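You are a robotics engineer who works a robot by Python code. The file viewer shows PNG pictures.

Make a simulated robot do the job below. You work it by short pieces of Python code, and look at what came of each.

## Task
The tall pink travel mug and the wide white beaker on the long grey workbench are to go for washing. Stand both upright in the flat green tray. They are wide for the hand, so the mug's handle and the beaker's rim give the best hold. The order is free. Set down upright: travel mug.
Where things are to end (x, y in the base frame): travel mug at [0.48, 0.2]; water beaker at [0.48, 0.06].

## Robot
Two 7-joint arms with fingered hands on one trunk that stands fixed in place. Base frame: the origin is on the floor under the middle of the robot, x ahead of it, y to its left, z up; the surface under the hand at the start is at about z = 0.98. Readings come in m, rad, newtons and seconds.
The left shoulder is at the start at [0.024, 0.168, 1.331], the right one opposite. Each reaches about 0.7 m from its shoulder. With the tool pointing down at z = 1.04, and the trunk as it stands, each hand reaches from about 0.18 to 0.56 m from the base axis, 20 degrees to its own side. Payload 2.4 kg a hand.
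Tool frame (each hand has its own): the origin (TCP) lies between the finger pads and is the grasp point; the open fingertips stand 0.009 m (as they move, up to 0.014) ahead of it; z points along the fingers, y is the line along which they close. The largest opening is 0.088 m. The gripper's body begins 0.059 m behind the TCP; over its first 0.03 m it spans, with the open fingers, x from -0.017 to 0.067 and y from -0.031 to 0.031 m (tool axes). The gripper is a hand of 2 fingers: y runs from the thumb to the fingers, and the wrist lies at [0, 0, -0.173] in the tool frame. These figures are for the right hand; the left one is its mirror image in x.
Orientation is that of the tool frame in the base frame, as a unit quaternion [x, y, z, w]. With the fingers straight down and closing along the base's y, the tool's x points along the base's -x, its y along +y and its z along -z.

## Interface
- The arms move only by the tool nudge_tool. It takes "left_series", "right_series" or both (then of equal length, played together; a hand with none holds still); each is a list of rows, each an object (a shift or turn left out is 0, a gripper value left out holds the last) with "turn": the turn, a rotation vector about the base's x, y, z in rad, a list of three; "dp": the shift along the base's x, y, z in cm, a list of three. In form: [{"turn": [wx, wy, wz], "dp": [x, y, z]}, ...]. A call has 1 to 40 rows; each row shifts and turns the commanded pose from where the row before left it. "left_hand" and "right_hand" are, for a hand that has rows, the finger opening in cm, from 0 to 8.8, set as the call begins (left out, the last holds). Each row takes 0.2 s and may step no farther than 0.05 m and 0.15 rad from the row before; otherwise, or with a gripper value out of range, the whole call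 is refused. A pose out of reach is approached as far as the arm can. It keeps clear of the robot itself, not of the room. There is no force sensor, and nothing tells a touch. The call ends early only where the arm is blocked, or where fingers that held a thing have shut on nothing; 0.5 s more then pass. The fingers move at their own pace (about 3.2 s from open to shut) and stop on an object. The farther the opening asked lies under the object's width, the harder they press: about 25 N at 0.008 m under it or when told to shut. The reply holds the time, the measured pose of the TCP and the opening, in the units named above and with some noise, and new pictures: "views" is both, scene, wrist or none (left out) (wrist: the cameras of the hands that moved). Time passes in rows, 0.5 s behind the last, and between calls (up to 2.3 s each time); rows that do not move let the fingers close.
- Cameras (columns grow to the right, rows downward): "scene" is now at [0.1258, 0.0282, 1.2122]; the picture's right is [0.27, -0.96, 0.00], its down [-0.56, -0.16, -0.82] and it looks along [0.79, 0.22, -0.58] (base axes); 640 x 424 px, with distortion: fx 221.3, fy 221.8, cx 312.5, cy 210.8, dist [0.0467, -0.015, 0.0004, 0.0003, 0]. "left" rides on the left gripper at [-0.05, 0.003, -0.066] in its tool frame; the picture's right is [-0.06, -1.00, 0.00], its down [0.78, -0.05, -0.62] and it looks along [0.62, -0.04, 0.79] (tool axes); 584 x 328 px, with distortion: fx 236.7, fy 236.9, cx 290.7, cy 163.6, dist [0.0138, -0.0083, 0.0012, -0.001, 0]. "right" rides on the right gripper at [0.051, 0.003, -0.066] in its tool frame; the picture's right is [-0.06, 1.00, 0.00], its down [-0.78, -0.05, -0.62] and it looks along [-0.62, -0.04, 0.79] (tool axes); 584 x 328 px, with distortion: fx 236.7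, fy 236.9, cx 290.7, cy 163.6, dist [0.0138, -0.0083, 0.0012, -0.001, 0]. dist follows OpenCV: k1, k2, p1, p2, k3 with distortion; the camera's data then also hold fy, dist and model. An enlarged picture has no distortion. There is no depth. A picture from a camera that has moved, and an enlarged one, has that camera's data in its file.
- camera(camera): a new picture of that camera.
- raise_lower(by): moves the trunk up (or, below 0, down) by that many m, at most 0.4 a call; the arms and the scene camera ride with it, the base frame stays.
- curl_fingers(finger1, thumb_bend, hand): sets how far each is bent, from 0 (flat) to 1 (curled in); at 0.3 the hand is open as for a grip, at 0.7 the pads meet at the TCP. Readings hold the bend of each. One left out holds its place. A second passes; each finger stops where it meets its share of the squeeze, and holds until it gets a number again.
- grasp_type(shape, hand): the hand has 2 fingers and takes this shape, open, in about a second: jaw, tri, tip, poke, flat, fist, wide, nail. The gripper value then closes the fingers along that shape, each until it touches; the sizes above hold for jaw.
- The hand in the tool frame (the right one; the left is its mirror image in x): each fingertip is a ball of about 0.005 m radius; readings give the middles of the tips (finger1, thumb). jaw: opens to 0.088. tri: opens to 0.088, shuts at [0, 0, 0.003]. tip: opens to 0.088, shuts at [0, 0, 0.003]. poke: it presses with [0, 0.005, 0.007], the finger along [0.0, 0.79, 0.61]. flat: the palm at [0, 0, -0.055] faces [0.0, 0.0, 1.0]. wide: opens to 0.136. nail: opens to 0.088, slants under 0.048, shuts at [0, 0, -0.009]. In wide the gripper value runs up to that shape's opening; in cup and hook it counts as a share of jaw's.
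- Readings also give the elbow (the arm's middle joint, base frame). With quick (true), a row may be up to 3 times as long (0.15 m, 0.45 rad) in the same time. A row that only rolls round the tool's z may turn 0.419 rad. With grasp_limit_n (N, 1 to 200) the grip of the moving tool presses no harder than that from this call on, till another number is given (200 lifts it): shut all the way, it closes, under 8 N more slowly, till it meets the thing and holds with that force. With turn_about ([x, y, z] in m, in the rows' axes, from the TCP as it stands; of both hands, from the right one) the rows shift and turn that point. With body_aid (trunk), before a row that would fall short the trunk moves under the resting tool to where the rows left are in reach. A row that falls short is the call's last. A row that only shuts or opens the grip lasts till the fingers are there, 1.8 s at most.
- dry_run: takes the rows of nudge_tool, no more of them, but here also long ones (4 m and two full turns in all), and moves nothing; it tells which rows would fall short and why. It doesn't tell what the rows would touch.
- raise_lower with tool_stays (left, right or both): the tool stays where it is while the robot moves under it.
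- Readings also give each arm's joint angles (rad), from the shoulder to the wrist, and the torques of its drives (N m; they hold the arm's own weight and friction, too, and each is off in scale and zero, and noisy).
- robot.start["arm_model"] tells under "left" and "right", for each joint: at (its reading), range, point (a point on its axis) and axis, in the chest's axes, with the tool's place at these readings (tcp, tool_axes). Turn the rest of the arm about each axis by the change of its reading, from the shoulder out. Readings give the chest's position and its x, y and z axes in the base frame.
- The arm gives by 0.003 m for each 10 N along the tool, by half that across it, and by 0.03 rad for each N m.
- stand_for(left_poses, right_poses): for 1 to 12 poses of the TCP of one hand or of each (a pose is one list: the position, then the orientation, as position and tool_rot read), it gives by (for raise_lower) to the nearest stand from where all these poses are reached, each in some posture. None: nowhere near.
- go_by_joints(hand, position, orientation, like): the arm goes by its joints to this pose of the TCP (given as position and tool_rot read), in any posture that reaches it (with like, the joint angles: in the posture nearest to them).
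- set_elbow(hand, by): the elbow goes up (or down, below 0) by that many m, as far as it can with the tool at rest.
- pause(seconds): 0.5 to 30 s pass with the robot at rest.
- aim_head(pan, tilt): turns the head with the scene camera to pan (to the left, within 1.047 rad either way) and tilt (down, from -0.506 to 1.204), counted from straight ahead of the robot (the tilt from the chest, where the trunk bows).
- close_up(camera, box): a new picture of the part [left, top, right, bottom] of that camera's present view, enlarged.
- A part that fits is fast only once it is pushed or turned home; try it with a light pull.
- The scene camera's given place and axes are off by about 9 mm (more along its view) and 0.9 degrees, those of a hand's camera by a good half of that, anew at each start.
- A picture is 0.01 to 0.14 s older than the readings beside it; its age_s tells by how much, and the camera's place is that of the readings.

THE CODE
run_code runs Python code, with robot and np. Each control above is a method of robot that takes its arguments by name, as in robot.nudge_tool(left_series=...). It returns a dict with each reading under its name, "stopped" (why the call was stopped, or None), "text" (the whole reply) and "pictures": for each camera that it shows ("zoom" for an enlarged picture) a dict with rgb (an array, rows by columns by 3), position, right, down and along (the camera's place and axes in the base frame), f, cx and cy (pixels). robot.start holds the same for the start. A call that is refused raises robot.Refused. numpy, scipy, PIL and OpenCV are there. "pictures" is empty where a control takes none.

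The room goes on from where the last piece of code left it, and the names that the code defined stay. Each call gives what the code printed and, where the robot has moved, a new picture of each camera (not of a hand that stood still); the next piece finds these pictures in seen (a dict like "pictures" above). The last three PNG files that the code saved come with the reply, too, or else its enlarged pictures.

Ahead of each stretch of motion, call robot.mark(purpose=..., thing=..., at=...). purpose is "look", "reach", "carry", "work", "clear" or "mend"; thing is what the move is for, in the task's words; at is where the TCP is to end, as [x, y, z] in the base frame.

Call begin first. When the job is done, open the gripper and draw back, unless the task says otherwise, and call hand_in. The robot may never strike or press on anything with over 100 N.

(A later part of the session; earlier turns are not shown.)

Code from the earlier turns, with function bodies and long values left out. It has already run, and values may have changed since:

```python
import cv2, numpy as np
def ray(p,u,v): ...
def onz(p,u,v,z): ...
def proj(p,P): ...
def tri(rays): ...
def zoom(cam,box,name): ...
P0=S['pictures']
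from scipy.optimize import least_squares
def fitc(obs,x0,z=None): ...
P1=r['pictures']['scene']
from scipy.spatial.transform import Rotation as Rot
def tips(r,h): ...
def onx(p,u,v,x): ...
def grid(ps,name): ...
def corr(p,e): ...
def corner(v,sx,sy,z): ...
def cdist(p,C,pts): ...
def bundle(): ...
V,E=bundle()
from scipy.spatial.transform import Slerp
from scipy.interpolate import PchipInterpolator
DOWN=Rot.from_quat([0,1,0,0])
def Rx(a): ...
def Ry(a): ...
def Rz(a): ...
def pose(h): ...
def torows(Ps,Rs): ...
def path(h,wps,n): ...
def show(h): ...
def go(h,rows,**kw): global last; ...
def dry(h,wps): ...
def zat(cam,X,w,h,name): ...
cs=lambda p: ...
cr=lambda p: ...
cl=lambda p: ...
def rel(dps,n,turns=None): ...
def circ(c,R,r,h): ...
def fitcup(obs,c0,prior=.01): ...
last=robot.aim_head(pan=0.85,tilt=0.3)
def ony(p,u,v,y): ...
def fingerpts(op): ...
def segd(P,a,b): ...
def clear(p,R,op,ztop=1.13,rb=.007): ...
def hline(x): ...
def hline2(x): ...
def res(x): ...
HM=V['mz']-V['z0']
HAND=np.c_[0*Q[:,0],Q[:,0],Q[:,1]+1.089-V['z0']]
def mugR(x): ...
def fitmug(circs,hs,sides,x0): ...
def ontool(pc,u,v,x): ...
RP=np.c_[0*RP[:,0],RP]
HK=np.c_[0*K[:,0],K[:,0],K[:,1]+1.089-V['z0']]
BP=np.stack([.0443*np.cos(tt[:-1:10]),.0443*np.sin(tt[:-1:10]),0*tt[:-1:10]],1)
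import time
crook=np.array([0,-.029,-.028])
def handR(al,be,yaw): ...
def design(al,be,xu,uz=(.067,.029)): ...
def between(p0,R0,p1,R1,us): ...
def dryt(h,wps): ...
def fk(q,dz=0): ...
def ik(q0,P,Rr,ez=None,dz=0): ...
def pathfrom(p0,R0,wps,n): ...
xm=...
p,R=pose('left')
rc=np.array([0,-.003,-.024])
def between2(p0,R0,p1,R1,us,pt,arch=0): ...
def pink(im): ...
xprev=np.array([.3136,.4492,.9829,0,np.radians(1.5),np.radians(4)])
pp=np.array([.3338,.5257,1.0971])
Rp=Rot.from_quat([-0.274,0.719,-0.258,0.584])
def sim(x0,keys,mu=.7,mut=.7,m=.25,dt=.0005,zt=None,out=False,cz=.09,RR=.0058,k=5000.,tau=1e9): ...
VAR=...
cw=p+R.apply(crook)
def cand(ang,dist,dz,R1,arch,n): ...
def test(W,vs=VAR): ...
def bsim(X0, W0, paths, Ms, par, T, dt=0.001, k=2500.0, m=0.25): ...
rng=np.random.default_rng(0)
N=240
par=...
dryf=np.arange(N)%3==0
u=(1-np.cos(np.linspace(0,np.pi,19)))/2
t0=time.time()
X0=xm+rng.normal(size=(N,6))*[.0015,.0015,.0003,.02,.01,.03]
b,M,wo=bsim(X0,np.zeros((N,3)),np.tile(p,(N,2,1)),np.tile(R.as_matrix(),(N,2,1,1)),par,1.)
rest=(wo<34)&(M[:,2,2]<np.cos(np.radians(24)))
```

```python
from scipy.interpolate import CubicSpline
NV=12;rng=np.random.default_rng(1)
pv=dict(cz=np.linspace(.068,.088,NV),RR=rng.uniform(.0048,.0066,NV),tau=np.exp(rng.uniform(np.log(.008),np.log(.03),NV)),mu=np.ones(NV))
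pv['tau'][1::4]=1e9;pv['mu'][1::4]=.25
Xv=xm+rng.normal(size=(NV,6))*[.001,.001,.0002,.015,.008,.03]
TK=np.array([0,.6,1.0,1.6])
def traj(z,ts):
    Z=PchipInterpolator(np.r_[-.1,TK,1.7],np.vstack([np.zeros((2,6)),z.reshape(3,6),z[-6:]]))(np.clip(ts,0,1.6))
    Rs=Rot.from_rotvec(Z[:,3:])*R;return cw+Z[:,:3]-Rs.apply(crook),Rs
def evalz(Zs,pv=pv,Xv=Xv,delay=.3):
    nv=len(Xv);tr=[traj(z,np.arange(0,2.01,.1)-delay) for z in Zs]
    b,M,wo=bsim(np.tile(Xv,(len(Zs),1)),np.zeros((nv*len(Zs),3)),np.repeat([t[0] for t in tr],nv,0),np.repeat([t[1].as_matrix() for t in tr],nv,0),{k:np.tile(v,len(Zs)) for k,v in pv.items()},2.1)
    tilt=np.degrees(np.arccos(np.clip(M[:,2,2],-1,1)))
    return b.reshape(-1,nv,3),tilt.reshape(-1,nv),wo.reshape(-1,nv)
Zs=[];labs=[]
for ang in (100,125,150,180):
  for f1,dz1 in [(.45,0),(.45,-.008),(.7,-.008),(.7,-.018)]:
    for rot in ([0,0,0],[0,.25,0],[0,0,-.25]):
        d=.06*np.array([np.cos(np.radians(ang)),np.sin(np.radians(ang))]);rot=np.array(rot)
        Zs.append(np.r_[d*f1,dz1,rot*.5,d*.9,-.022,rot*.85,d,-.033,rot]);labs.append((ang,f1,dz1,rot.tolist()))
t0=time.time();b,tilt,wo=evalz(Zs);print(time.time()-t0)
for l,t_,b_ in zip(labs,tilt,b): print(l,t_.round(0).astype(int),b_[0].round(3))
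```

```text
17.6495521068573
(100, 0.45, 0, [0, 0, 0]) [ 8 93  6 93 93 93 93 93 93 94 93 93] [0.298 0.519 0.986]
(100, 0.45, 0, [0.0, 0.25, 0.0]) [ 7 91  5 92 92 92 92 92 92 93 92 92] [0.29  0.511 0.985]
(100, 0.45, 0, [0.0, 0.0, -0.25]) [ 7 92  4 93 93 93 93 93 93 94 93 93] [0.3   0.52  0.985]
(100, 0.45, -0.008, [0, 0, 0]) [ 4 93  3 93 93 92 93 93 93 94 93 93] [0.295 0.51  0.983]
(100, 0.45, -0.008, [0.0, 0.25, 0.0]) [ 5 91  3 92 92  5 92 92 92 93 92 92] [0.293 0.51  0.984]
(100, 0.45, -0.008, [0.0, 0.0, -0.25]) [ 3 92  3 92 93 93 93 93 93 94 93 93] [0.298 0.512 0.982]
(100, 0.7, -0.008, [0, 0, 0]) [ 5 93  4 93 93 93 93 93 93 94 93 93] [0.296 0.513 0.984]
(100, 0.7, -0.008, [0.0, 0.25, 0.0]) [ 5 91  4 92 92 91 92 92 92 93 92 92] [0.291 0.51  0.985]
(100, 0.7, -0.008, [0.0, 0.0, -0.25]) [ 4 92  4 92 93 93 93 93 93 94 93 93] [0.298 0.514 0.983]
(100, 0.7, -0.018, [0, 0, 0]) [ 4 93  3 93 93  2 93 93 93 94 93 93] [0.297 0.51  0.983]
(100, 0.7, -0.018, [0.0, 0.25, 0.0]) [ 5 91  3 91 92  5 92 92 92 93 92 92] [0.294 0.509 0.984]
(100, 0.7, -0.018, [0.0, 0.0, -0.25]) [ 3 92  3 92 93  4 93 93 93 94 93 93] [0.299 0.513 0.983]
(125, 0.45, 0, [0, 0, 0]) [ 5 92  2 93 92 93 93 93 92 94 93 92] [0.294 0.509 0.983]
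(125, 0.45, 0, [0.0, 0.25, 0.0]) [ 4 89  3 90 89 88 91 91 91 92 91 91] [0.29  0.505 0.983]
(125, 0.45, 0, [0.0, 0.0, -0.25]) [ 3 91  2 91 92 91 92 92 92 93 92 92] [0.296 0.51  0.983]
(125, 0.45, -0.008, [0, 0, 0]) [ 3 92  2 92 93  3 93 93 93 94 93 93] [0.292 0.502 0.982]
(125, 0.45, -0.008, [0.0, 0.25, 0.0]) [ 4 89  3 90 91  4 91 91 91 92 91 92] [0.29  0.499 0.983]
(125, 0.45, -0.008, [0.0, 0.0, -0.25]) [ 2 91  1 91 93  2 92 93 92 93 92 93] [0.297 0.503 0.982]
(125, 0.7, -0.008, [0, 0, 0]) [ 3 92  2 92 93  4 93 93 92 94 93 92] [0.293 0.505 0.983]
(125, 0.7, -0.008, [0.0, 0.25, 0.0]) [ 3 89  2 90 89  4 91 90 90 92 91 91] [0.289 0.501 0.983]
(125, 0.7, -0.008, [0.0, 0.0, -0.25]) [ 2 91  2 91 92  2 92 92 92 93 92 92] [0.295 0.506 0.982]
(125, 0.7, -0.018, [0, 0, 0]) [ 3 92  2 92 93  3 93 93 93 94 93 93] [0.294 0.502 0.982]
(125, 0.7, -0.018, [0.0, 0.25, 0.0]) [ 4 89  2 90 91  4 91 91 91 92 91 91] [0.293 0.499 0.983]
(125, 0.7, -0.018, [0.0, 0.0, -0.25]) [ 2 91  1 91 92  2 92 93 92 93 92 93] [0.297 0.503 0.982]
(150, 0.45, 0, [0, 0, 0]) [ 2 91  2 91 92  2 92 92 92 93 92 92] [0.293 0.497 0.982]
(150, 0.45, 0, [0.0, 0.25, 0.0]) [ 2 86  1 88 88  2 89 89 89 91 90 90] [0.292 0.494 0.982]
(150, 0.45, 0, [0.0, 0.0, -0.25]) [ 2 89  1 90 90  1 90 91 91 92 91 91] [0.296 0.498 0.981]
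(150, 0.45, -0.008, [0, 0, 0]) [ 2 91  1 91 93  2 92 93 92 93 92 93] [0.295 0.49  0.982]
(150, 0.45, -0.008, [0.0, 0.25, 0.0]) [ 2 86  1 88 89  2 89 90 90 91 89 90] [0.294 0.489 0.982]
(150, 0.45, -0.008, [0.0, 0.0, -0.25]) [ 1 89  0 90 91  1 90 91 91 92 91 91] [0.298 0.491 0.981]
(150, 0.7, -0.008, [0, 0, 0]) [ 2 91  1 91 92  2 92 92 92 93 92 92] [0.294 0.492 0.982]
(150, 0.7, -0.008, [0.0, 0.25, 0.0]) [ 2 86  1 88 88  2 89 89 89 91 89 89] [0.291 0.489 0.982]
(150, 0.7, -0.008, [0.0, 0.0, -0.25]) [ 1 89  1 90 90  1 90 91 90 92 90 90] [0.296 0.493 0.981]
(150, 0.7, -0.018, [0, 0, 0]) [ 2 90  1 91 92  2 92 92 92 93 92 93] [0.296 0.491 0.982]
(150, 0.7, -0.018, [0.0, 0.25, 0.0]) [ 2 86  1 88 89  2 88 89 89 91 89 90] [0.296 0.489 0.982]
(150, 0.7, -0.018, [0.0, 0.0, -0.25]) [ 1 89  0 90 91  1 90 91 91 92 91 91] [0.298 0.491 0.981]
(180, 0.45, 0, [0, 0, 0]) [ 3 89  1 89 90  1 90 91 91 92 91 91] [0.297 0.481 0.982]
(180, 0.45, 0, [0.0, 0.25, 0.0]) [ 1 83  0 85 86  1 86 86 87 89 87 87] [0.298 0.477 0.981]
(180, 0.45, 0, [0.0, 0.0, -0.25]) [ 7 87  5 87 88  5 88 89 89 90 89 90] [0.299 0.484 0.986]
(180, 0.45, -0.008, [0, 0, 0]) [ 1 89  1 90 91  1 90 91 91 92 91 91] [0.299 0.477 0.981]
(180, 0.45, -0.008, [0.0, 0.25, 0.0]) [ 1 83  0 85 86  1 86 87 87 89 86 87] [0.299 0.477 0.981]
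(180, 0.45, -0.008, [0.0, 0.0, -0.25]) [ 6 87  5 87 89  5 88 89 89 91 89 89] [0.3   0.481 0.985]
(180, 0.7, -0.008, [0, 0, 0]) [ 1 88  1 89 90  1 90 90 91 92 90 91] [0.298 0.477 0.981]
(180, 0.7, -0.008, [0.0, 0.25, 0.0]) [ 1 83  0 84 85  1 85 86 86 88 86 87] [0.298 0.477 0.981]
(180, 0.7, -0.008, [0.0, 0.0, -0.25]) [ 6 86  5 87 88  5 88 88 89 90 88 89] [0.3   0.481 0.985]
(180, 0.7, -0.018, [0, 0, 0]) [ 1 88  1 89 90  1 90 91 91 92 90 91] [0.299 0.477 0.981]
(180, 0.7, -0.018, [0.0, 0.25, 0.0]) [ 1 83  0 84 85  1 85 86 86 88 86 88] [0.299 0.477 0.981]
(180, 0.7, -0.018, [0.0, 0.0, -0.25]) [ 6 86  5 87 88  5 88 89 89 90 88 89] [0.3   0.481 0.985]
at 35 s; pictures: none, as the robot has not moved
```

```python
d=np.array([np.cos(np.radians(160)),np.sin(np.radians(160))])
Ra=Rot.from_rotvec([0,.1,-.08])*R;pa=cw+np.r_[d*.026,-.008]-Ra.apply(crook)
W=between2(p,R,pa,Ra,[0,.25,.6,.88,1],crook,.001);rows=torows(np.array([w[0] for w in W]),[w[1] for w in W])
print(robot.dry_run(left_series=rows)['text'])
robot.mark(purpose="mend",thing="travel mug",at=[.275,.53,1.10])
go('left',rows,views='both');print(pa)
zM6=zat('scene',[.30,.52,1.125],45,33,'zM6')
zM7=zat('scene',[.31,.48,1.09],95,72,'zM7')
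```

```text
every row is in reach
left fingertips at the last pose, as now bent (base frame): [[0.312, 0.531, 1.128], [0.315, 0.528, 1.131]]
stopped None t 36.4
position [0.3118, 0.5329, 1.1245]
tool_rot [-0.295, 0.705, -0.28, 0.581]
gripper_width 0.0034
bend [0.76, 0.66]
fingertips [[0.0005, -0.0033, 0.0001], [-0.0004, -0.0076, 0.002]]
joint angles [2.529, 2.262, -2.442, 1.388, -0.616, 0.63, -2.311]
joint torques [0.84, -7.42, 2.87, 1.5, 0.21, 0.0, 0.01]
elbow [-0.0505, 0.3865, 1.1959]
[0.3136166  0.53356397 1.12616431]
at 36 s; pictures: scene, left, zM6.png, zM7.png
```

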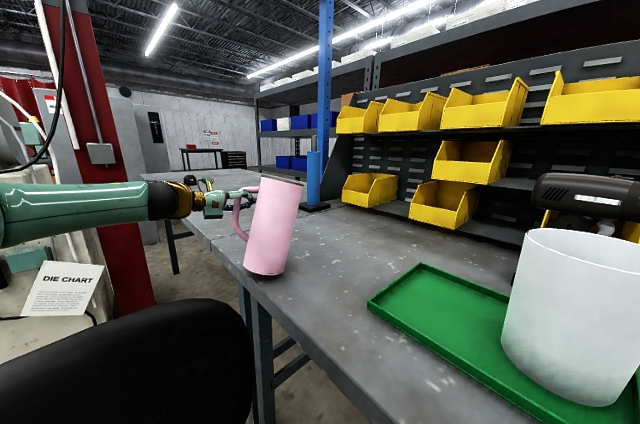

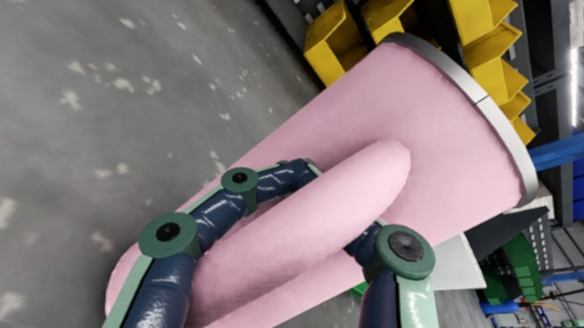

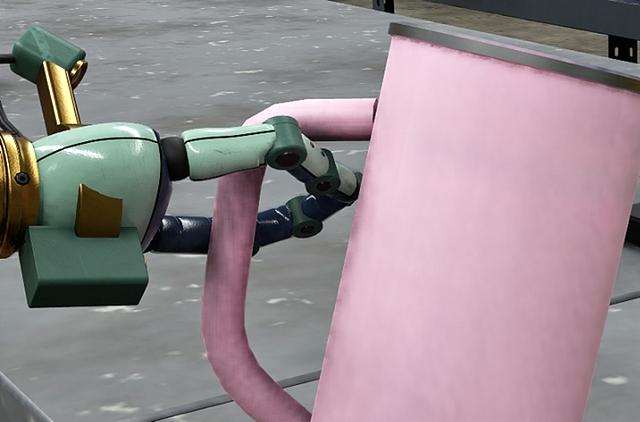

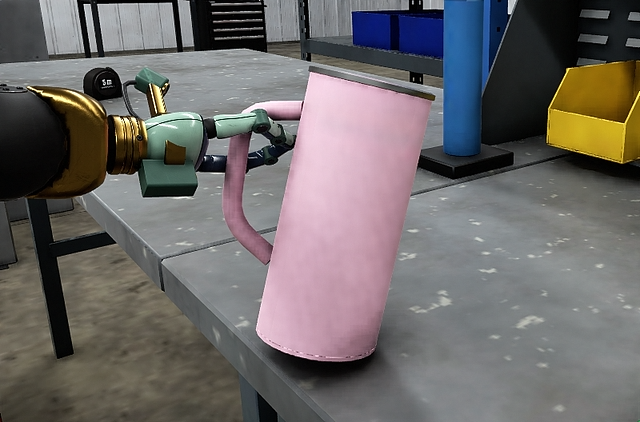

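```python
PL=cl(last['pictures']['left'])
xm=fitmug([(cs(zM7),[(309,66),(340,68),(380,76),(415,86),(435,95)],.046,HM),
 (cs(zM7),[(258,335),(272,348),(300,358),(330,362),(355,360),(373,353)],.0443,0),
 (PL,[(395,32),(430,44),(470,76),(505,115),(530,157),(538,185)],.046,HM)],
 [(cs(zM6),[(375,98),(315,98),(270,106),(245,122),(214,200),(204,280),(202,330),(212,368),(240,405),(300,406),(262,372),(245,335),(248,280),(260,200),(320,140),(368,140)]),
  (PL,[(365,148),(320,177),(260,220),(210,255),(400,195),(350,243),(290,280),(225,318)])],
 [(cs(zM7),[(306,90),(285,190),(260,310),(427,122),(402,235),(380,330)]),(PL,[(350,70),(290,118),(240,160),(480,222)])],np.array([.305,.485,.99,.0,.25,.9]))
p,R=pose('left');B=circ(xm[:3],mugR(xm),.0443,0);lo=B[B[:,2].argmin()];a=mugR(xm).apply([0,0,1]);up=lo[:2]-.0443*a[:2]/np.linalg.norm(a[:2]);print('low',lo.round(3),'upright at',up.round(3))
print('ring centre in mug',mugR(xm).inv().apply(p+R.apply(rc)-xm[:3]).round(4)-[0,0,1.089-V['z0']])
for dxy,(al,be,hy) in [((0,0),(40,20,-20)),((0.006,-.003),(40,20,-20)),((0.003,0),(50,10,-30)),((0.003,0),(30,30,-10))]:
    xu=np.array([*(up+dxy),V['z0'],0,0,xm[5]]);R1=handR(al,be,hy)
    p1=xu[:3]+mugR(xu).apply([0,.084,.026+1.089-V['z0']])-R1.apply(rc)
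    W=between2(p,R,p1,R1,(1-np.cos(np.linspace(0,np.pi,11)))/2,rc,.002)
    print('==',dxy,al,be,hy,p1.round(3),dryt('left',W[1:]))
    test(W,[dict(mu=1,tau=.005,RR=.0055,cz=.075),dict(mu=1,tau=.01,RR=.005,cz=.085),dict(mu=.2,RR=.006,cz=.08),dict(mu=.7,RR=.005,cz=.08)])
```

```text
base [0.3082 0.4879 0.993 ] tilt,yaw [ 1.7 15.5 47.4] lowest 0.981 rms 1.63
low [0.351 0.483 0.981] upright at [0.307 0.488]
ring centre in mug [-0.0022      0.0737      0.01825205]
== (0, 0) 40 20 -20 [0.261 0.536 1.099] every row is in reach
     [0.304 0.489 0.981] ax [-0.  0.] yaw 45 worst 16
     [0.303 0.489 0.981] ax [-0.  0.] yaw 47 worst 17
     [0.303 0.492 0.981] ax [-0. -0.] yaw 44 worst 18
     [0.303 0.489 0.981] ax [-0.  0.] yaw 47 worst 17
== (0.006, -0.003) 40 20 -20 [0.267 0.533 1.099] every row is in reach
     [0.303 0.488 0.981] ax [-0.  0.] yaw 47 worst 17
     [0.301 0.488 0.981] ax [-0.  0.] yaw 50 worst 17
     [0.305 0.49  0.981] ax [-0. -0.] yaw 42 worst 18
     [0.301 0.488 0.981] ax [-0.  0.] yaw 50 worst 17
== (0.003, 0) 50 10 -30 [0.261 0.537 1.096] every row is in reach
     [0.303 0.489 0.981] ax [-0.  0.] yaw 47 worst 16
     [0.301 0.489 0.981] ax [-0.  0.] yaw 49 worst 17
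     [0.305 0.493 0.981] ax [-0.  0.] yaw 42 worst 18
     [0.301 0.489 0.981] ax [-0.  0.] yaw 49 worst 17
== (0.003, 0) 30 30 -10 [0.268 0.538 1.103] every row is in reach
     [0.306 0.49  0.981] ax [-0. -0.] yaw 44 worst 16
     [0.306 0.49  0.981] ax [-0.  0.] yaw 43 worst 17
     [0.304 0.49  0.981] ax [-0. -0.] yaw 43 worst 18
     [0.305 0.49  0.981] ax [-0.  0.] yaw 44 worst 17
at 36 s; pictures: scene
```

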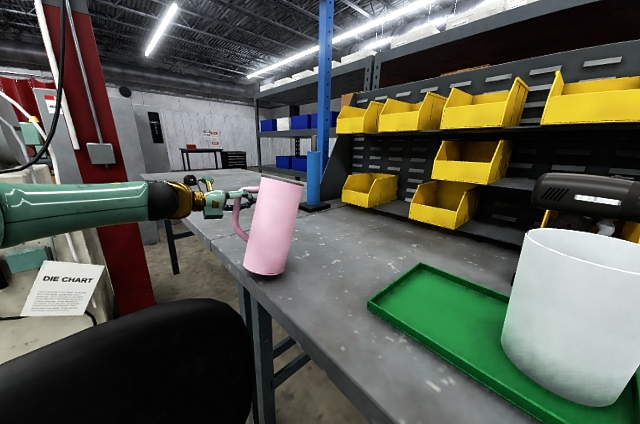

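```python
xu=np.array([*(up+[.002,0]),V['z0'],0,0,xm[5]]);R1=handR(50,5,-37)
p1=xu[:3]+mugR(xu).apply([0,.082,.029+1.089-V['z0']])-R1.apply(rc)
W=between2(p,R,p1,R1,(1-np.cos(np.linspace(0,np.pi,14)))/2,rc,.002);rows=torows(np.array([w[0] for w in W]),[w[1] for w in W])
outs=[sim(xm,[(a,b,.2) for a,b in W]+[(*W[-1],.4)],**v) for v in [dict(mu=1,tau=.005,RR=.0055,cz=.075),dict(mu=1,tau=.01,RR=.005,cz=.085),dict(mu=.2,RR=.006,cz=.08),dict(mu=.7,RR=.005,cz=.08)]]
dr=robot.dry_run(left_series=rows)['text'];print(outs,dr,max(np.linalg.norm(w['turn']) for w in rows))
if dr.startswith('every') and all(int(o.split()[-1])<21 for o in outs):
    go('left',rows,views='both');print(p1)
    zM6=zat('scene',[.265,.53,1.115],45,33,'zM6')
    zM7=zat('scene',[.295,.49,1.085],95,68,'zM7')
```

```text
['[0.302 0.489 0.981] ax [-0.  0.] yaw 47 worst 17', '[0.301 0.489 0.981] ax [-0.  0.] yaw 50 worst 17', '[0.306 0.493 0.981] ax [-0.  0.] yaw 41 worst 18', '[0.3   0.489 0.981] ax [-0.  0.] yaw 50 worst 17'] every row is in reach
left fingertips at the last pose, as now bent (base frame): [[0.26, 0.534, 1.1], [0.258, 0.529, 1.099]] 0.1671019039306649
Traceback (most recent call last):
  File "code53", line 8, in <module>
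    go('left',rows,views='both');print(p1)
    ~~^^^^^^^^^^^^^^^^^^^^^^^^^^
  File "code10", line 21, in go
    last=robot.nudge_tool(**{h+'_series':rows},**kw);show(h);return last
Refused: row 6 steps farther than a row can; nothing moved
at 36 s; pictures: scene
```

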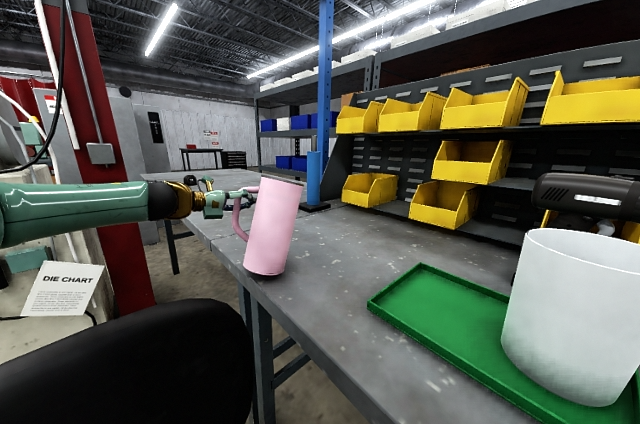

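```python
R1=handR(42,16,-22)
p1=xu[:3]+mugR(xu).apply([0,.083,.027+1.089-V['z0']])-R1.apply(rc)
W=between2(p,R,p1,R1,(1-np.cos(np.linspace(0,np.pi,14)))/2,rc,.002);rows=torows(np.array([w[0] for w in W]),[w[1] for w in W])
outs=[sim(xm,[(a,b,.2) for a,b in W]+[(*W[-1],.4)],**v) for v in [dict(mu=1,tau=.005,RR=.0055,cz=.075),dict(mu=.2,RR=.006,cz=.08),dict(mu=.7,RR=.005,cz=.08)]]
dr=robot.dry_run(left_series=rows)['text'];print(outs,dr,max(np.linalg.norm(w['turn']) for w in rows))
if dr.startswith('every') and all(int(o.split()[-1])<21 for o in outs):
    go('left',rows,views='both');print(p1)
    zM6=zat('scene',[.265,.53,1.115],45,33,'zM6')
    zM7=zat('scene',[.295,.49,1.085],95,68,'zM7')
```

```text
['[0.304 0.489 0.981] ax [-0.  0.] yaw 45 worst 17', '[0.304 0.492 0.981] ax [-0. -0.] yaw 43 worst 18', '[0.302 0.489 0.981] ax [-0.  0.] yaw 48 worst 17'] every row is in reach
left fingertips at the last pose, as now bent (base frame): [[0.263, 0.534, 1.101], [0.263, 0.529, 1.101]] 0.1236939795114849
stopped None t 39.6
position [0.2629, 0.5377, 1.1017]
tool_rot [0.12, 0.898, -0.201, 0.372]
gripper_width 0.0074
bend [0.75, 0.63]
fingertips [[-0.0006, -0.0011, 0.0008], [0.0007, -0.0103, 0.0023]]
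joint angles [2.45, 1.897, -2.536, 1.009, -0.81, 1.267, -2.84]
joint torques [1.78, -7.5, 2.35, 0.49, 0.2, -0.03, 0.01]
elbow [-0.0052, 0.4287, 1.2669]
[0.26344757 0.53598087 1.09973606]
at 40 s; pictures: scene, left, zM6.png, zM7.png
```

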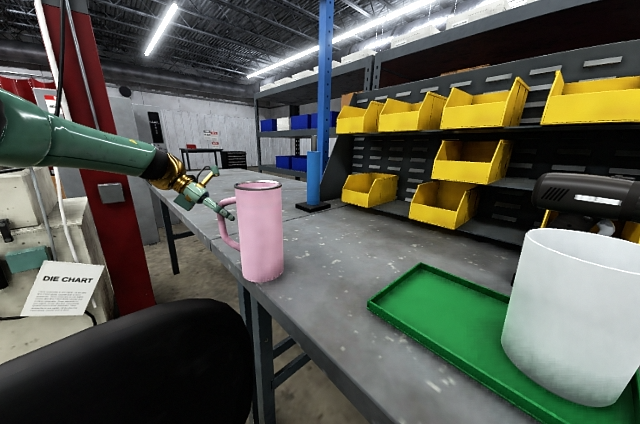

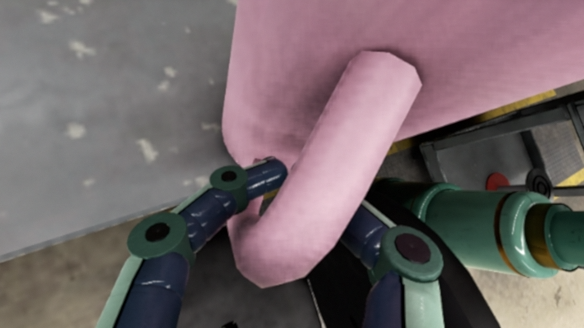

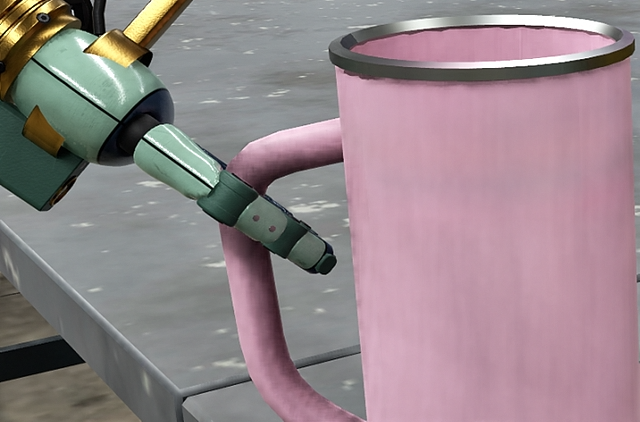

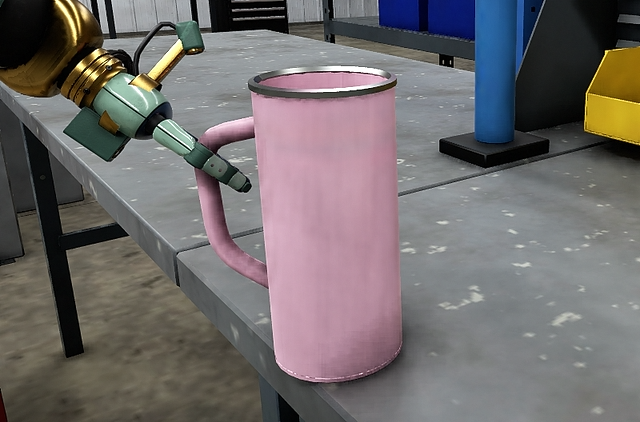

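```python
PL=cl(last['pictures']['left']);p,R=pose('left')
rimS=[(248,84),(262,74),(295,68),(335,66),(375,69),(397,79),(380,88),(340,93),(300,94),(265,91)]
print(fitc([(cs(zM7),rimS)],[.305,.488,.046],V['mz']),fitc([(cs(zM7),[(275,361),(288,375),(315,382),(345,380),(380,371),(399,357)])],[.305,.488,.044],V['z0']))
sS=[(338,118),(310,124),(280,130),(342,162),(315,167),(290,173)];sL=[(350,62),(325,107),(300,158),(280,193),(420,88),(400,130),(378,170),(358,206)]
rs=[ray(cs(zM6),*q) for q in sS]+[ray(PL,*q) for q in sL]
mc=np.array([.306,.488])
def arm(x):
    u=np.array([np.cos(x[0]),np.sin(x[0]),0]);t=np.array([u[1],-u[0],0])
    return np.r_[mc,x[1]]+.055*u+x[2]*t,u*np.cos(x[3])-np.array([0,0,np.sin(x[3])]),u,t
def res(x):
    a,d,_,_=arm(x);return [(abs((a-o)@np.cross(d,e))/np.linalg.norm(np.cross(d,e))-x[4])/.001 for o,e in rs]
s=least_squares(res,[np.radians(137),1.137,0,.2,.0066],x_scale=[.1,.01,.01,.1,.003]);xa=s.x
print(np.degrees(xa[[0,3]]),xa.round(4),s.fun.round(1),arm(xa)[0])
print('tips scene',proj(cs(zM6),tips(last,'left')),'wrist',proj(PL,tips(last,'left')))
print('rim in wrist view sides',[round(float(abs((np.r_[mc,1]-o)@np.cross([0,0,1],d))/np.linalg.norm(np.cross([0,0,1],d))),4) for o,d in [ray(PL,*q) for q in [(236,10),(225,95),(570,92),(430,131)]]])
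```

```text
(array([0.3044, 0.4875, 0.0461]), np.float64(0.96)) (array([0.3077, 0.4914, 0.0461]), np.float64(0.59))
[134.70931783  13.30351565] [2.3511e+00 1.1379e+00 1.0000e-03 2.3220e-01 6.9000e-03] [-0.1 -0.1  0.   0.  -0.2  0.1  0.1  0.2 -0.2  0.  -0.   0.2  0.  -0.2] [0.26804157 0.5278149  1.13788585]
tips scene [[310.32171623 247.8805086 ]
 [310.77705599 254.77633602]] wrist [[275.34512905 179.7483869 ]
 [303.51392088 181.00081985]]
rim in wrist view sides [0.0454, 0.0454, 0.0446, 0.0435]
at 40 s; pictures: none, as the robot has not moved
```

```python
a,d,uu,tv=arm(xa);yaw=np.degrees(xa[0])-180
RT=Rz(yaw)*Ry(-15)*DOWN;print(RT.apply([0,0,1]),RT.apply([0,1,0]),tv)
pin=a-d*.0005;GT=pin-RT.apply([0,0,.0022]);print(GT)
xm=np.array([*mc,V['z0'],0,0,xa[0]-np.pi/2]);Cc=xm[:3]+mugR(xm).apply(HAND)+tv*xa[2]
def clear2(p,R,op):
    F,rad=fingerpts(op);Wp=p+R.apply(F)
    body=np.hypot(np.maximum(np.linalg.norm(Wp[:,:2]-mc,axis=1)-.046,0),np.maximum(Wp[:,2]-1.172,0))-rad
    cam=p+R.apply([-.05,.003,-.07]);cb=np.hypot(max(np.linalg.norm(cam[:2]-mc)-.046,0),max(cam[2]-1.172,0))-.02
    return np.round([body.min(),(np.linalg.norm(Wp[:,None]-Cc,axis=2).min(1)-rad-.007).min(),cb],4)
n=12;us=(1-np.cos(np.linspace(0,np.pi,n+1)))/2;Sl=Slerp([0,1],Rot.concatenate([R,RT]))
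W=[(p+(GT-p)*u,Sl(u)) for u in us];rows=torows(np.array([w[0] for w in W]),[w[1] for w in W])
for i,w in enumerate(W): print(i,w[0].round(3),clear2(*w,np.clip(.0055*(i-1.5),0,.03)))
print(max(np.linalg.norm(w['turn']) for w in rows),robot.dry_run(left_series=rows)['text'])
for dy in (0,25):
    G2=np.r_[.48,.2,0]+Rz(dy).apply(GT-np.r_[mc,0])+[0,0,.0035];R2=Rz(dy)*RT
    print(G2,robot.dry_run(left_series=rows+pathfrom(GT,RT,[(GT+[.01,-.01,.05],RT),(G2+[0,0,.05],R2),(G2,R2)],24))['text'])
```

```text
[ 0.18208186 -0.18393883 -0.96592583] [0.71068507 0.70351029 0.        ] [0.71068507 0.70351029 0.        ]
[0.2679833  0.52787376 1.14012595]
0 [0.263 0.538 1.102] [0.0095 0.0053 0.0302]
1 [0.263 0.538 1.102] [0.0094 0.0055 0.0292]
2 [0.263 0.537 1.104] [0.0085 0.0064 0.0267]
3 [0.264 0.536 1.107] [0.0071 0.0081 0.0231]
4 [0.264 0.535 1.111] [0.006  0.0103 0.0194]
5 [0.265 0.534 1.116] [0.0052 0.0105 0.017 ]
6 [0.265 0.533 1.121] [0.005  0.0099 0.0168]
7 [0.266 0.532 1.126] [0.0053 0.0099 0.019 ]
8 [0.267 0.53  1.131] [0.0055 0.0085 0.0225]
9 [0.267 0.529 1.134] [0.0056 0.0078 0.0253]
10 [0.268 0.529 1.138] [0.0058 0.0076 0.0273]
11 [0.268 0.528 1.139] [0.0059 0.0077 0.0283]
12 [0.268 0.528 1.14 ] [0.0059 0.0077 0.0287]
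0.10250633332337128 every row is in reach
left fingertips at the last pose, as now bent (base frame): [[0.271, 0.527, 1.137], [0.262, 0.519, 1.137]]
[0.4419833  0.23987376 1.14362595] every row is in reach
left fingertips at the last pose, as now bent (base frame): [[0.445, 0.239, 1.141], [0.436, 0.231, 1.141]]
[0.4286938  0.22007135 1.14362595] every row is in reach
left fingertips at the last pose, as now bent (base frame): [[0.431, 0.22, 1.14], [0.427, 0.209, 1.14]]
at 40 s; pictures: scene
```

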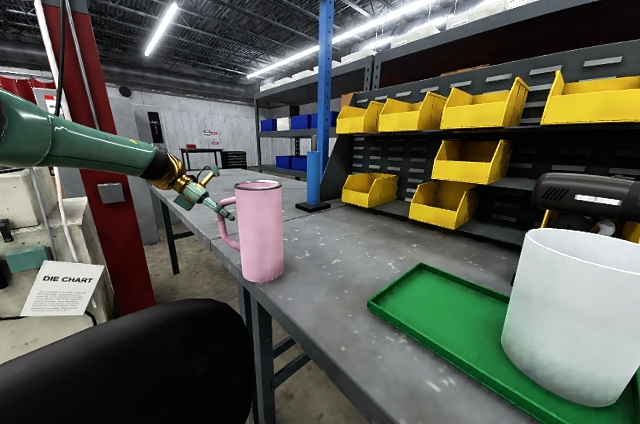

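```python
n=13;us=(1-np.cos(np.linspace(0,np.pi,n+1)))/2
W=[(p+(GT-p)*u+uu*.004*4*u*(1-u),Sl(u)) for u in us];rows=torows(np.array([w[0] for w in W]),[w[1] for w in W])
robot.mark(purpose="mend",thing="travel mug",at=GT.tolist())
go('left',rows+[{'dp':[0,0,0]}],left_hand=3.0,views='both');print(GT,(Rot.from_quat(last['left_tool_rot'])*RT.inv()).as_rotvec(degrees=True),last['chest position'])
zM6=zat('scene',GT,36,25,'zM6')
zM7=zat('scene',[.295,.49,1.085],95,68,'zM7')
print(proj(cs(zM6),np.vstack([tips(last,'left'),pin])))
```

```text
stopped None t 42.7
position [0.2692, 0.5274, 1.1398]
tool_rot [0.381, 0.915, -0.049, 0.122]
gripper_width 0.0301
bend [0.57, 0.56]
fingertips [[-0.0003, 0.0203, 0.0026], [-0.0002, -0.0201, 0.0031]]
joint angles [2.152, 1.735, -2.154, 1.319, -1.403, 1.421, -2.772]
joint torques [2.2, -5.61, 2.86, 0.28, 0.08, -0.1, -0.01]
elbow [0.0128, 0.4349, 1.3097]
[0.2679833  0.52787376 1.14012595] [ 0.05432047 -0.21201914  0.10249088] [0.0075, 0.0026, 1.3455]
[[369.23369222 204.34232423]
 [301.22324236 247.65709449]
 [328.70371532 221.92574311]]
at 43 s; pictures: scene, left, zM6.png, zM7.png
```

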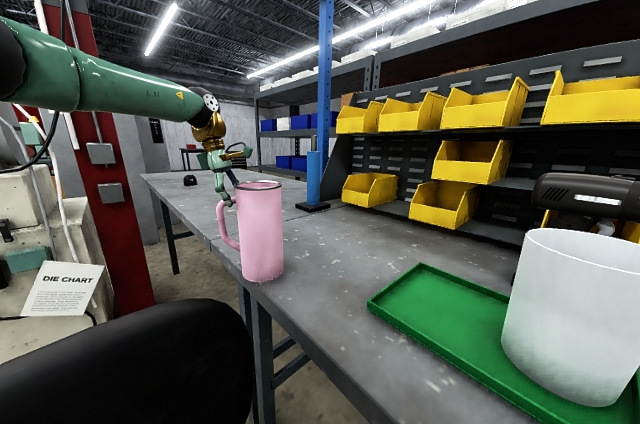

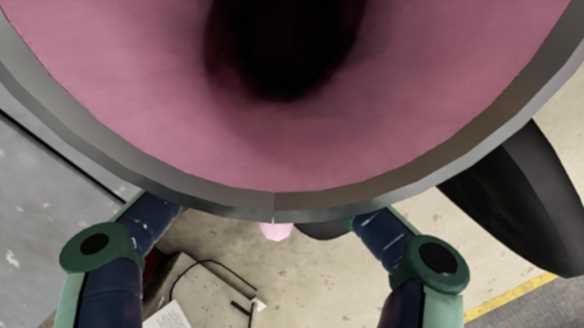

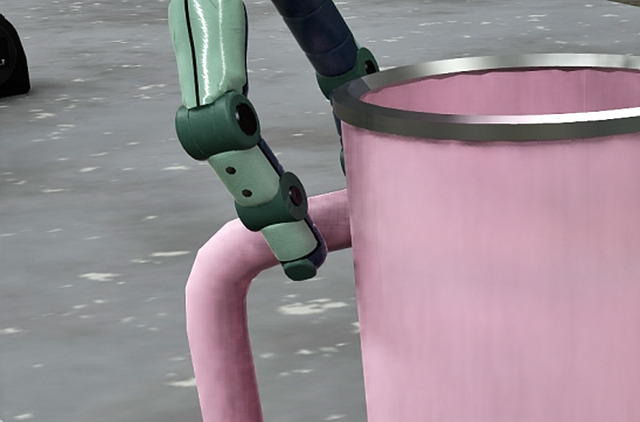

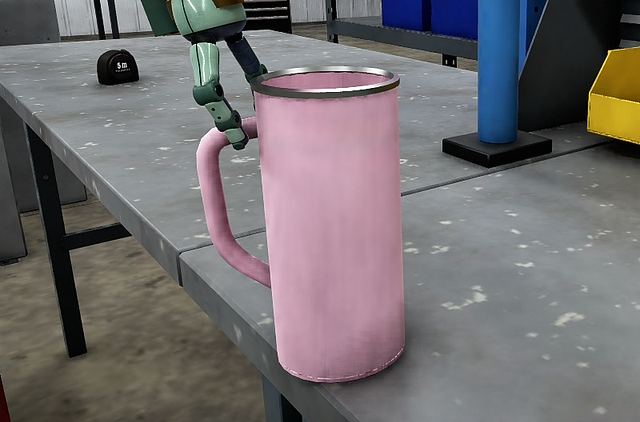

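```python
go('left',[{'dp':[-.04,0,.11]}]+[{'dp':[0,0,0]}]*6,left_hand=0,views='both')
zM6=zat('scene',GT,36,25,'zM6')
zM7=zat('scene',[.295,.49,1.085],95,68,'zM7')
print(proj(cs(zM6),np.vstack([tips(last,'left'),pin])))
```

```text
stopped None t 45.1
position [0.2695, 0.5273, 1.1395]
tool_rot [0.381, 0.915, -0.049, 0.122]
gripper_width 0.0107
bend [0.69, 0.64]
fingertips [[0.0005, 0.0071, 0.0032], [0.0004, -0.0098, 0.0021]]
joint angles [2.154, 1.737, -2.149, 1.323, -1.407, 1.426, -2.766]
joint torques [3.34, -5.01, 3.67, 0.52, 0.05, -0.05, 0.0]
elbow [0.0128, 0.4349, 1.3097]
[[346.69944849 220.64307189]
 [316.69258092 233.57368244]
 [327.91504838 221.37328926]]
at 45 s; pictures: scene, left, zM6.png, zM7.png
```

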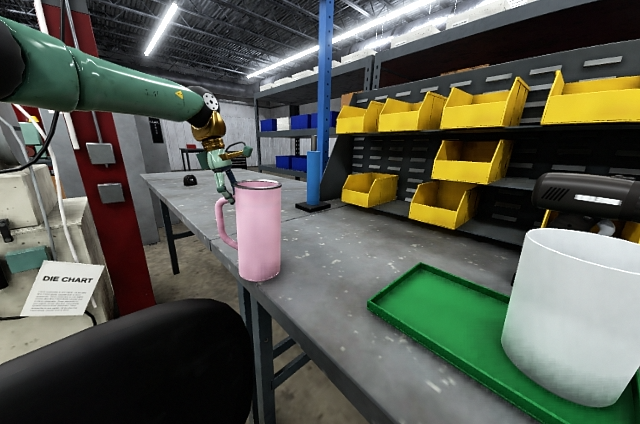

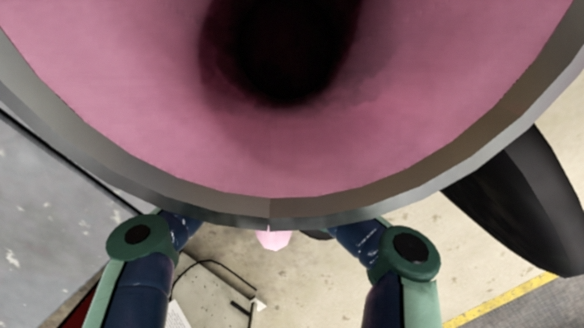

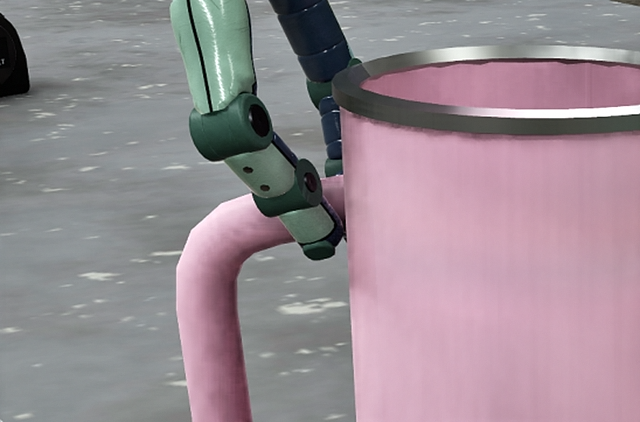

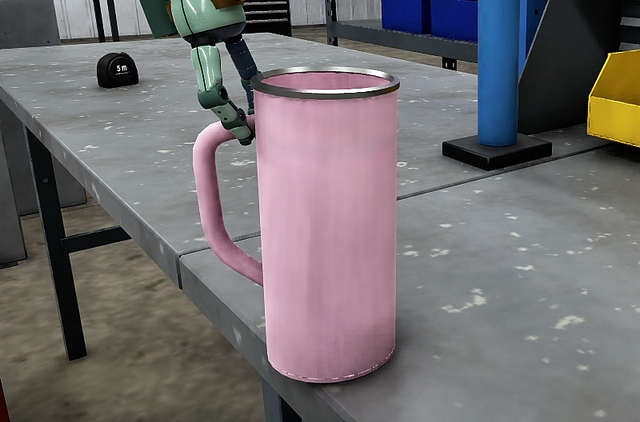

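```python
robot.mark(purpose="carry",thing="travel mug",at=[.442,.24,1.144])
go('left',rel([[.003,-.002,.006],[.014,-.009,.011]],5),views='both')
zM6=zat('scene',pose('left')[0],36,25,'zM6')
zM7=zat('scene',[.305,.485,1.09],95,68,'zM7')
```

```text
stopped None t 46.5
position [0.2811, 0.5168, 1.1529]
tool_rot [0.381, 0.915, -0.049, 0.122]
gripper_width 0.0103
bend [0.69, 0.64]
fingertips [[0.0005, 0.0071, 0.0032], [-0.0006, -0.0094, 0.0011]]
joint angles [2.149, 1.705, -2.124, 1.342, -1.401, 1.442, -2.717]
joint torques [2.94, -5.91, 3.49, 0.06, 0.21, -0.2, -0.05]
elbow [0.0196, 0.4405, 1.3151]
at 47 s; pictures: scene, left, zM6.png, zM7.png
```

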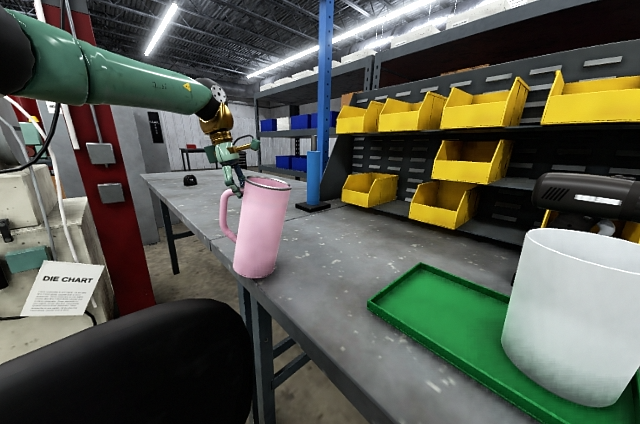

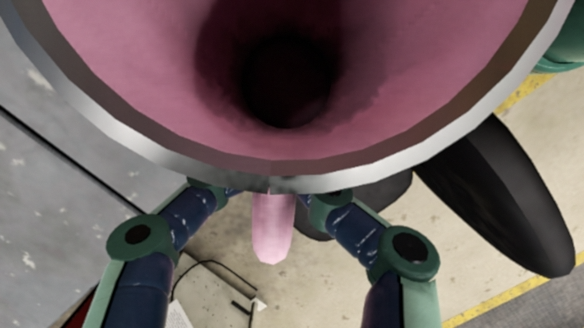

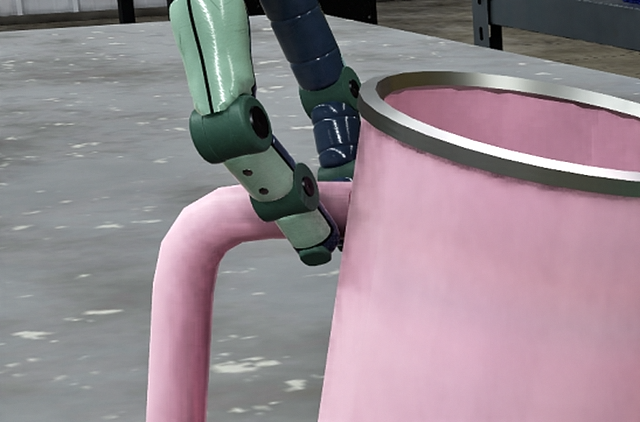

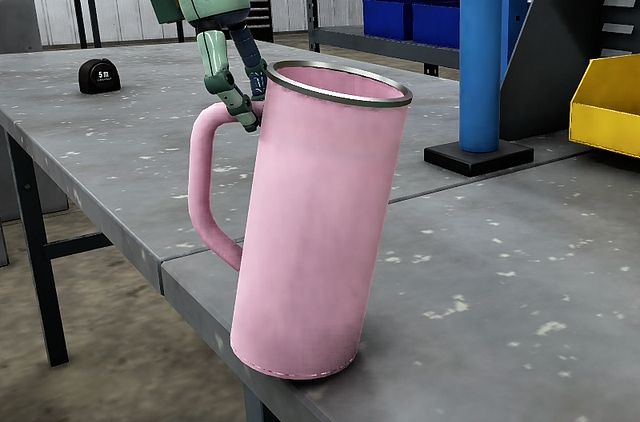

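```python
PL=cl(last['pictures']['left']);p,R=pose('left')
xm=fitmug([(cs(zM7),[(266,67),(280,61),(315,61),(355,68),(390,80),(412,95),(395,102),(360,100),(320,91),(285,79)],.046,HM),
 (cs(zM7),[(233,350),(245,366),(270,377),(300,380),(330,376),(352,363)],.0443,0),
 (PL,[(0,28),(55,103),(130,157),(210,185),(270,194),(330,191),(420,161),(500,103),(575,17)],.046,HM)],
 [(cs(zM6),[(348,182),(235,185),(200,196),(175,218),(158,255),(150,330),(146,410),(208,410),(212,300),(225,252),(260,239)]),
  (PL,[(253,205),(252,240),(272,265),(292,245),(295,205)])],
 [(cs(zM7),[(267,90),(252,190),(233,325),(404,125),(385,220),(362,330)])],np.array([.3,.495,.99,.14,.14,.8]))
Cc=xm[:3]+mugR(xm).apply(HAND);print(R.inv().apply(Cc[10:35:4]-p).round(4))
B=circ(xm[:3],mugR(xm),.0443,0);lo=B[B[:,2].argmin()];print('low',lo.round(3),'tips in mug',mugR(xm).inv().apply(tips(last,'left')-xm[:3]).round(4))
print(proj(cs(zM6),tips(last,'left')))
zM9=zat('scene',p,14,10,'zM9');print(proj(cs(zM9),tips(last,'left')),zM9['f'])
```

```text
base [0.2922 0.5053 0.9902] tilt,yaw [ 8.3  9.5 44.1] lowest 0.9805 rms 1.01
[[-0.0049  0.003  -0.0001]
 [-0.0022  0.003  -0.001 ]
 [ 0.0005  0.003  -0.0018]
 [ 0.0031  0.0031 -0.0027]
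 [ 0.0058  0.0031 -0.0035]
 [ 0.0084  0.0031 -0.0044]
 [ 0.0111  0.0032 -0.0052]]
low [0.325 0.477 0.981] tips in mug [[ 0.0042  0.0501  0.1523]
 [-0.0123  0.0499  0.1544]]
[[339.70937097 226.35944257]
 [314.87349778 231.93927281]]
[[358.65284207 239.07909645]
 [313.27116878 249.27491405]] 3431.6
at 47 s; pictures: zM9.png
```

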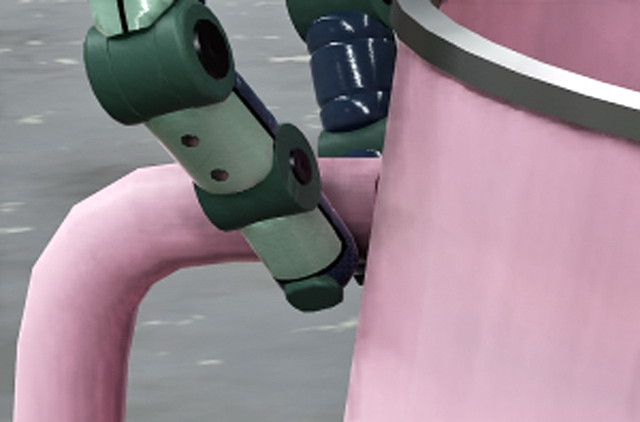

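```python
rows=rel([[.005,-.003,.018],[.022,-.022,.034],[.05,-.07,.04]],10)
dr=robot.dry_run(left_series=rows+rel([[.06,-.12,.008],[.11,-.21,0],[.11,-.21,-.048]],20))['text'];print(dr)
if dr.startswith('every'):
    go('left',rows,views='both');p,R=pose('left')
    zM6=zat('scene',p,36,25,'zM6')
    zM7=zat('scene',p+[.005,-.005,-.065],105,78,'zM7')
    zM9=zat('scene',p,14,10,'zM9');print(proj(cs(zM9),tips(last,'left')),zM9['f'])
```

```text
every row is in reach
left fingertips at the last pose, as now bent (base frame): [[0.448, 0.242, 1.14], [0.437, 0.231, 1.142]]
stopped None t 49.0
position [0.3335, 0.4486, 1.19]
tool_rot [0.381, 0.915, -0.049, 0.122]
gripper_width 0.0013
bend [0.73, 0.69]
fingertips [[0.0, 0.0007, 0.0033], [0.0004, -0.0008, -0.0021]]
joint angles [2.115, 1.576, -2.044, 1.524, -1.381, 1.443, -2.417]
joint torques [4.46, -5.25, 3.93, 0.01, 0.21, -0.29, -0.06]
elbow [0.0502, 0.4387, 1.3385]
[[336.17075235 237.71513234]
 [317.90733031 197.13519598]] 3431.6
at 49 s; pictures: scene, left, zM6.png, zM7.png, zM9.png
```

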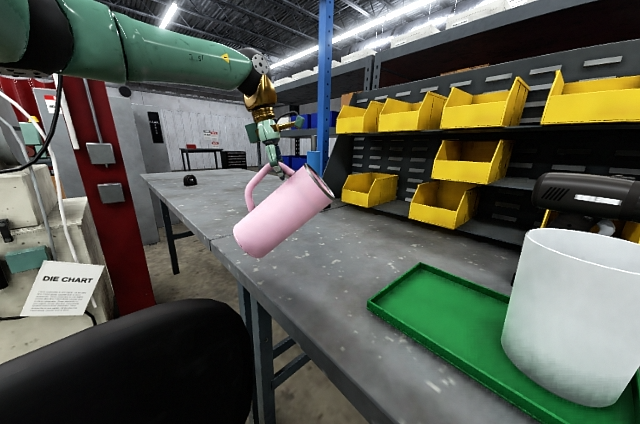

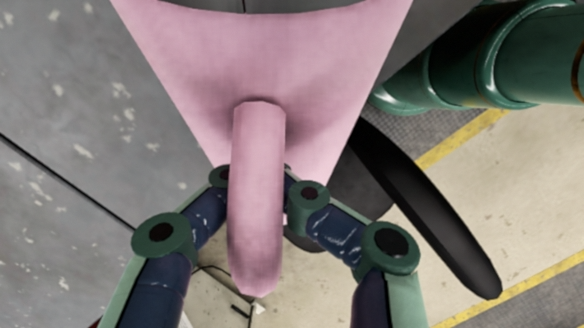

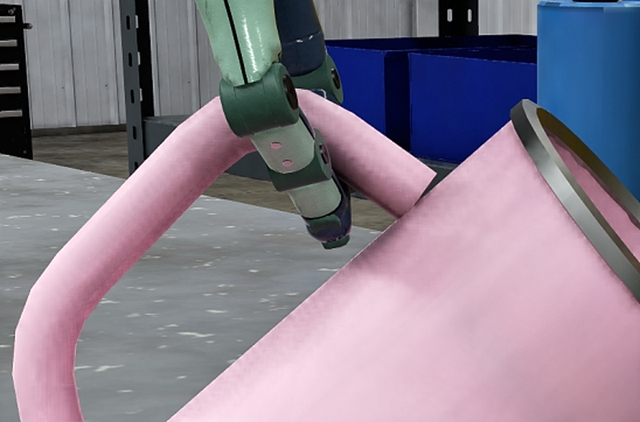

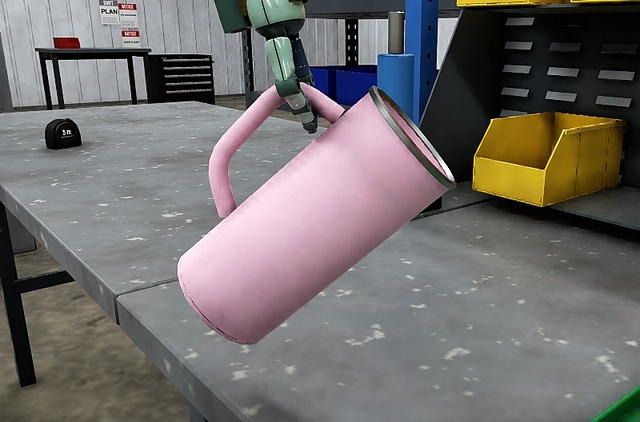

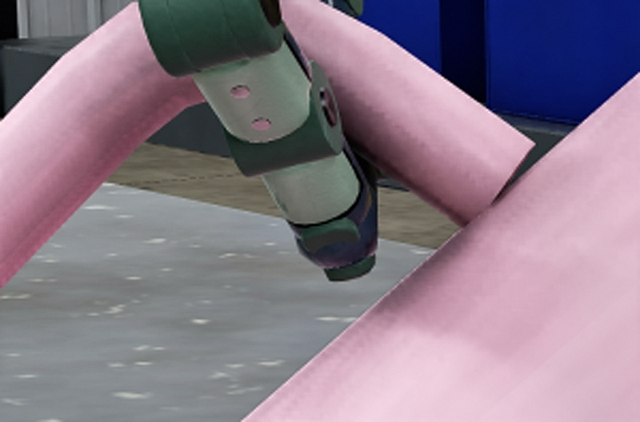

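```python
zM7b=zat('scene',p+[.005,-.005,-.065],105,78,'zM7b')
print('change',(pink(zM7['rgb'])^pink(zM7b['rgb'])).sum(),pink(zM7['rgb']).sum())
PL=cl(last['pictures']['left'])
xm=fitmug([(cs(zM7),[(375,86),(393,100),(418,128),(440,155),(456,181)],.046,HM),
 (cs(zM7),[(178,270),(186,300),(205,323),(228,340),(248,345)],.0443,0)],
 [(cs(zM6),[(435,172),(355,115),(310,93),(215,98),(180,127),(100,205),(35,283),(16,330),(13,380),(76,390),(80,335),(110,292),(180,215),(240,158),(395,215)]),
  (PL,[(233,115),(229,180),(227,260),(285,115),(284,180),(282,260)])],
 [(cs(zM7),[(350,107),(280,168),(195,244),(425,207),(350,268),(275,329)]),(PL,[(125,22),(170,95),(205,152),(402,28),(360,113)])],np.array([.28,.5,1.07,.62,.62,.8]))
Cc=xm[:3]+mugR(xm).apply(HAND);top=Cc[Cc[:,2].argmax()];print('top',top,R.inv().apply(top-p),HAND[Cc[:,2].argmax()],'tilt',np.degrees(np.hypot(*xm[3:5])))
for q,x in [((160,233),-.0075),((222,174),-.0065),((391,241),-.0085),((310,192),-.007)]: print(q,ontool(PL,*q,x).round(4))
# drill and bins
print('drill head back',tri([ray(cs(P0['scene']),340,78),ray(cs(P1),230,175)]),'base',onz(cs(P0['scene']),336,167,V['z0']),onz(cs(P0['scene']),384,175,V['z0']))
print('drill back at x',[onx(cs(P0['scene']),339,78,x).round(3) for x in (.64,.68,.72)])
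print('rack foot',onz(cs(P0['scene']),260,135,V['z0']),onz(cs(P0['scene']),200,126,V['z0']))
PS=cs(last['pictures']['scene'])
print('bins',tri([ray(cs(P0['scene']),268,79),ray(PS,431,174),ray(cs(P1),157,176)]),tri([ray(cs(P0['scene']),259,128),ray(PS,408,217),ray(cs(P1),147,223)]))
```

```text
change 143 35485
base [0.2853 0.4978 1.0556] tilt,yaw [33.1 36.  45.8] lowest 1.0222 rms 0.77
top [0.3298874  0.45962161 1.21021931] [ 0.00474033  0.00527157 -0.02220557] [0.         0.078      0.14584795] tilt 48.90454188686126
(160, 233) [-0.0075  0.0235 -0.0274]
(222, 174) [-0.0065  0.0156 -0.0067]
(391, 241) [-0.0085 -0.0253 -0.0278]
(310, 192) [-0.007  -0.009  -0.0127]
drill head back (array([0.68495447, 0.13682711, 1.17078376]), [np.float64(0.0008447908551397253), np.float64(0.0008447908551397146)]) base [0.65684871 0.12490999 0.98115205] [0.64430046 0.00725033 0.98115205]
drill back at x [array([0.64 , 0.13 , 1.173]), array([0.68 , 0.138, 1.17 ]), array([0.72 , 0.145, 1.168])]
rack foot [0.84781114 0.4333829  0.98115205] [0.87670508 0.69994503 0.98115205]
bins (array([0.83660682, 0.37706093, 1.15321873]), [np.float64(0.002936926075917079), np.float64(0.009069961638486893), np.float64(0.006227334962149653)]) (array([0.83129335, 0.42518484, 1.00933278]), [np.float64(0.00037396684709491243), np.float64(0.0018423106690001138), np.float64(0.0017515113586620162)])
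at 49 s; pictures: zM7b.png
```

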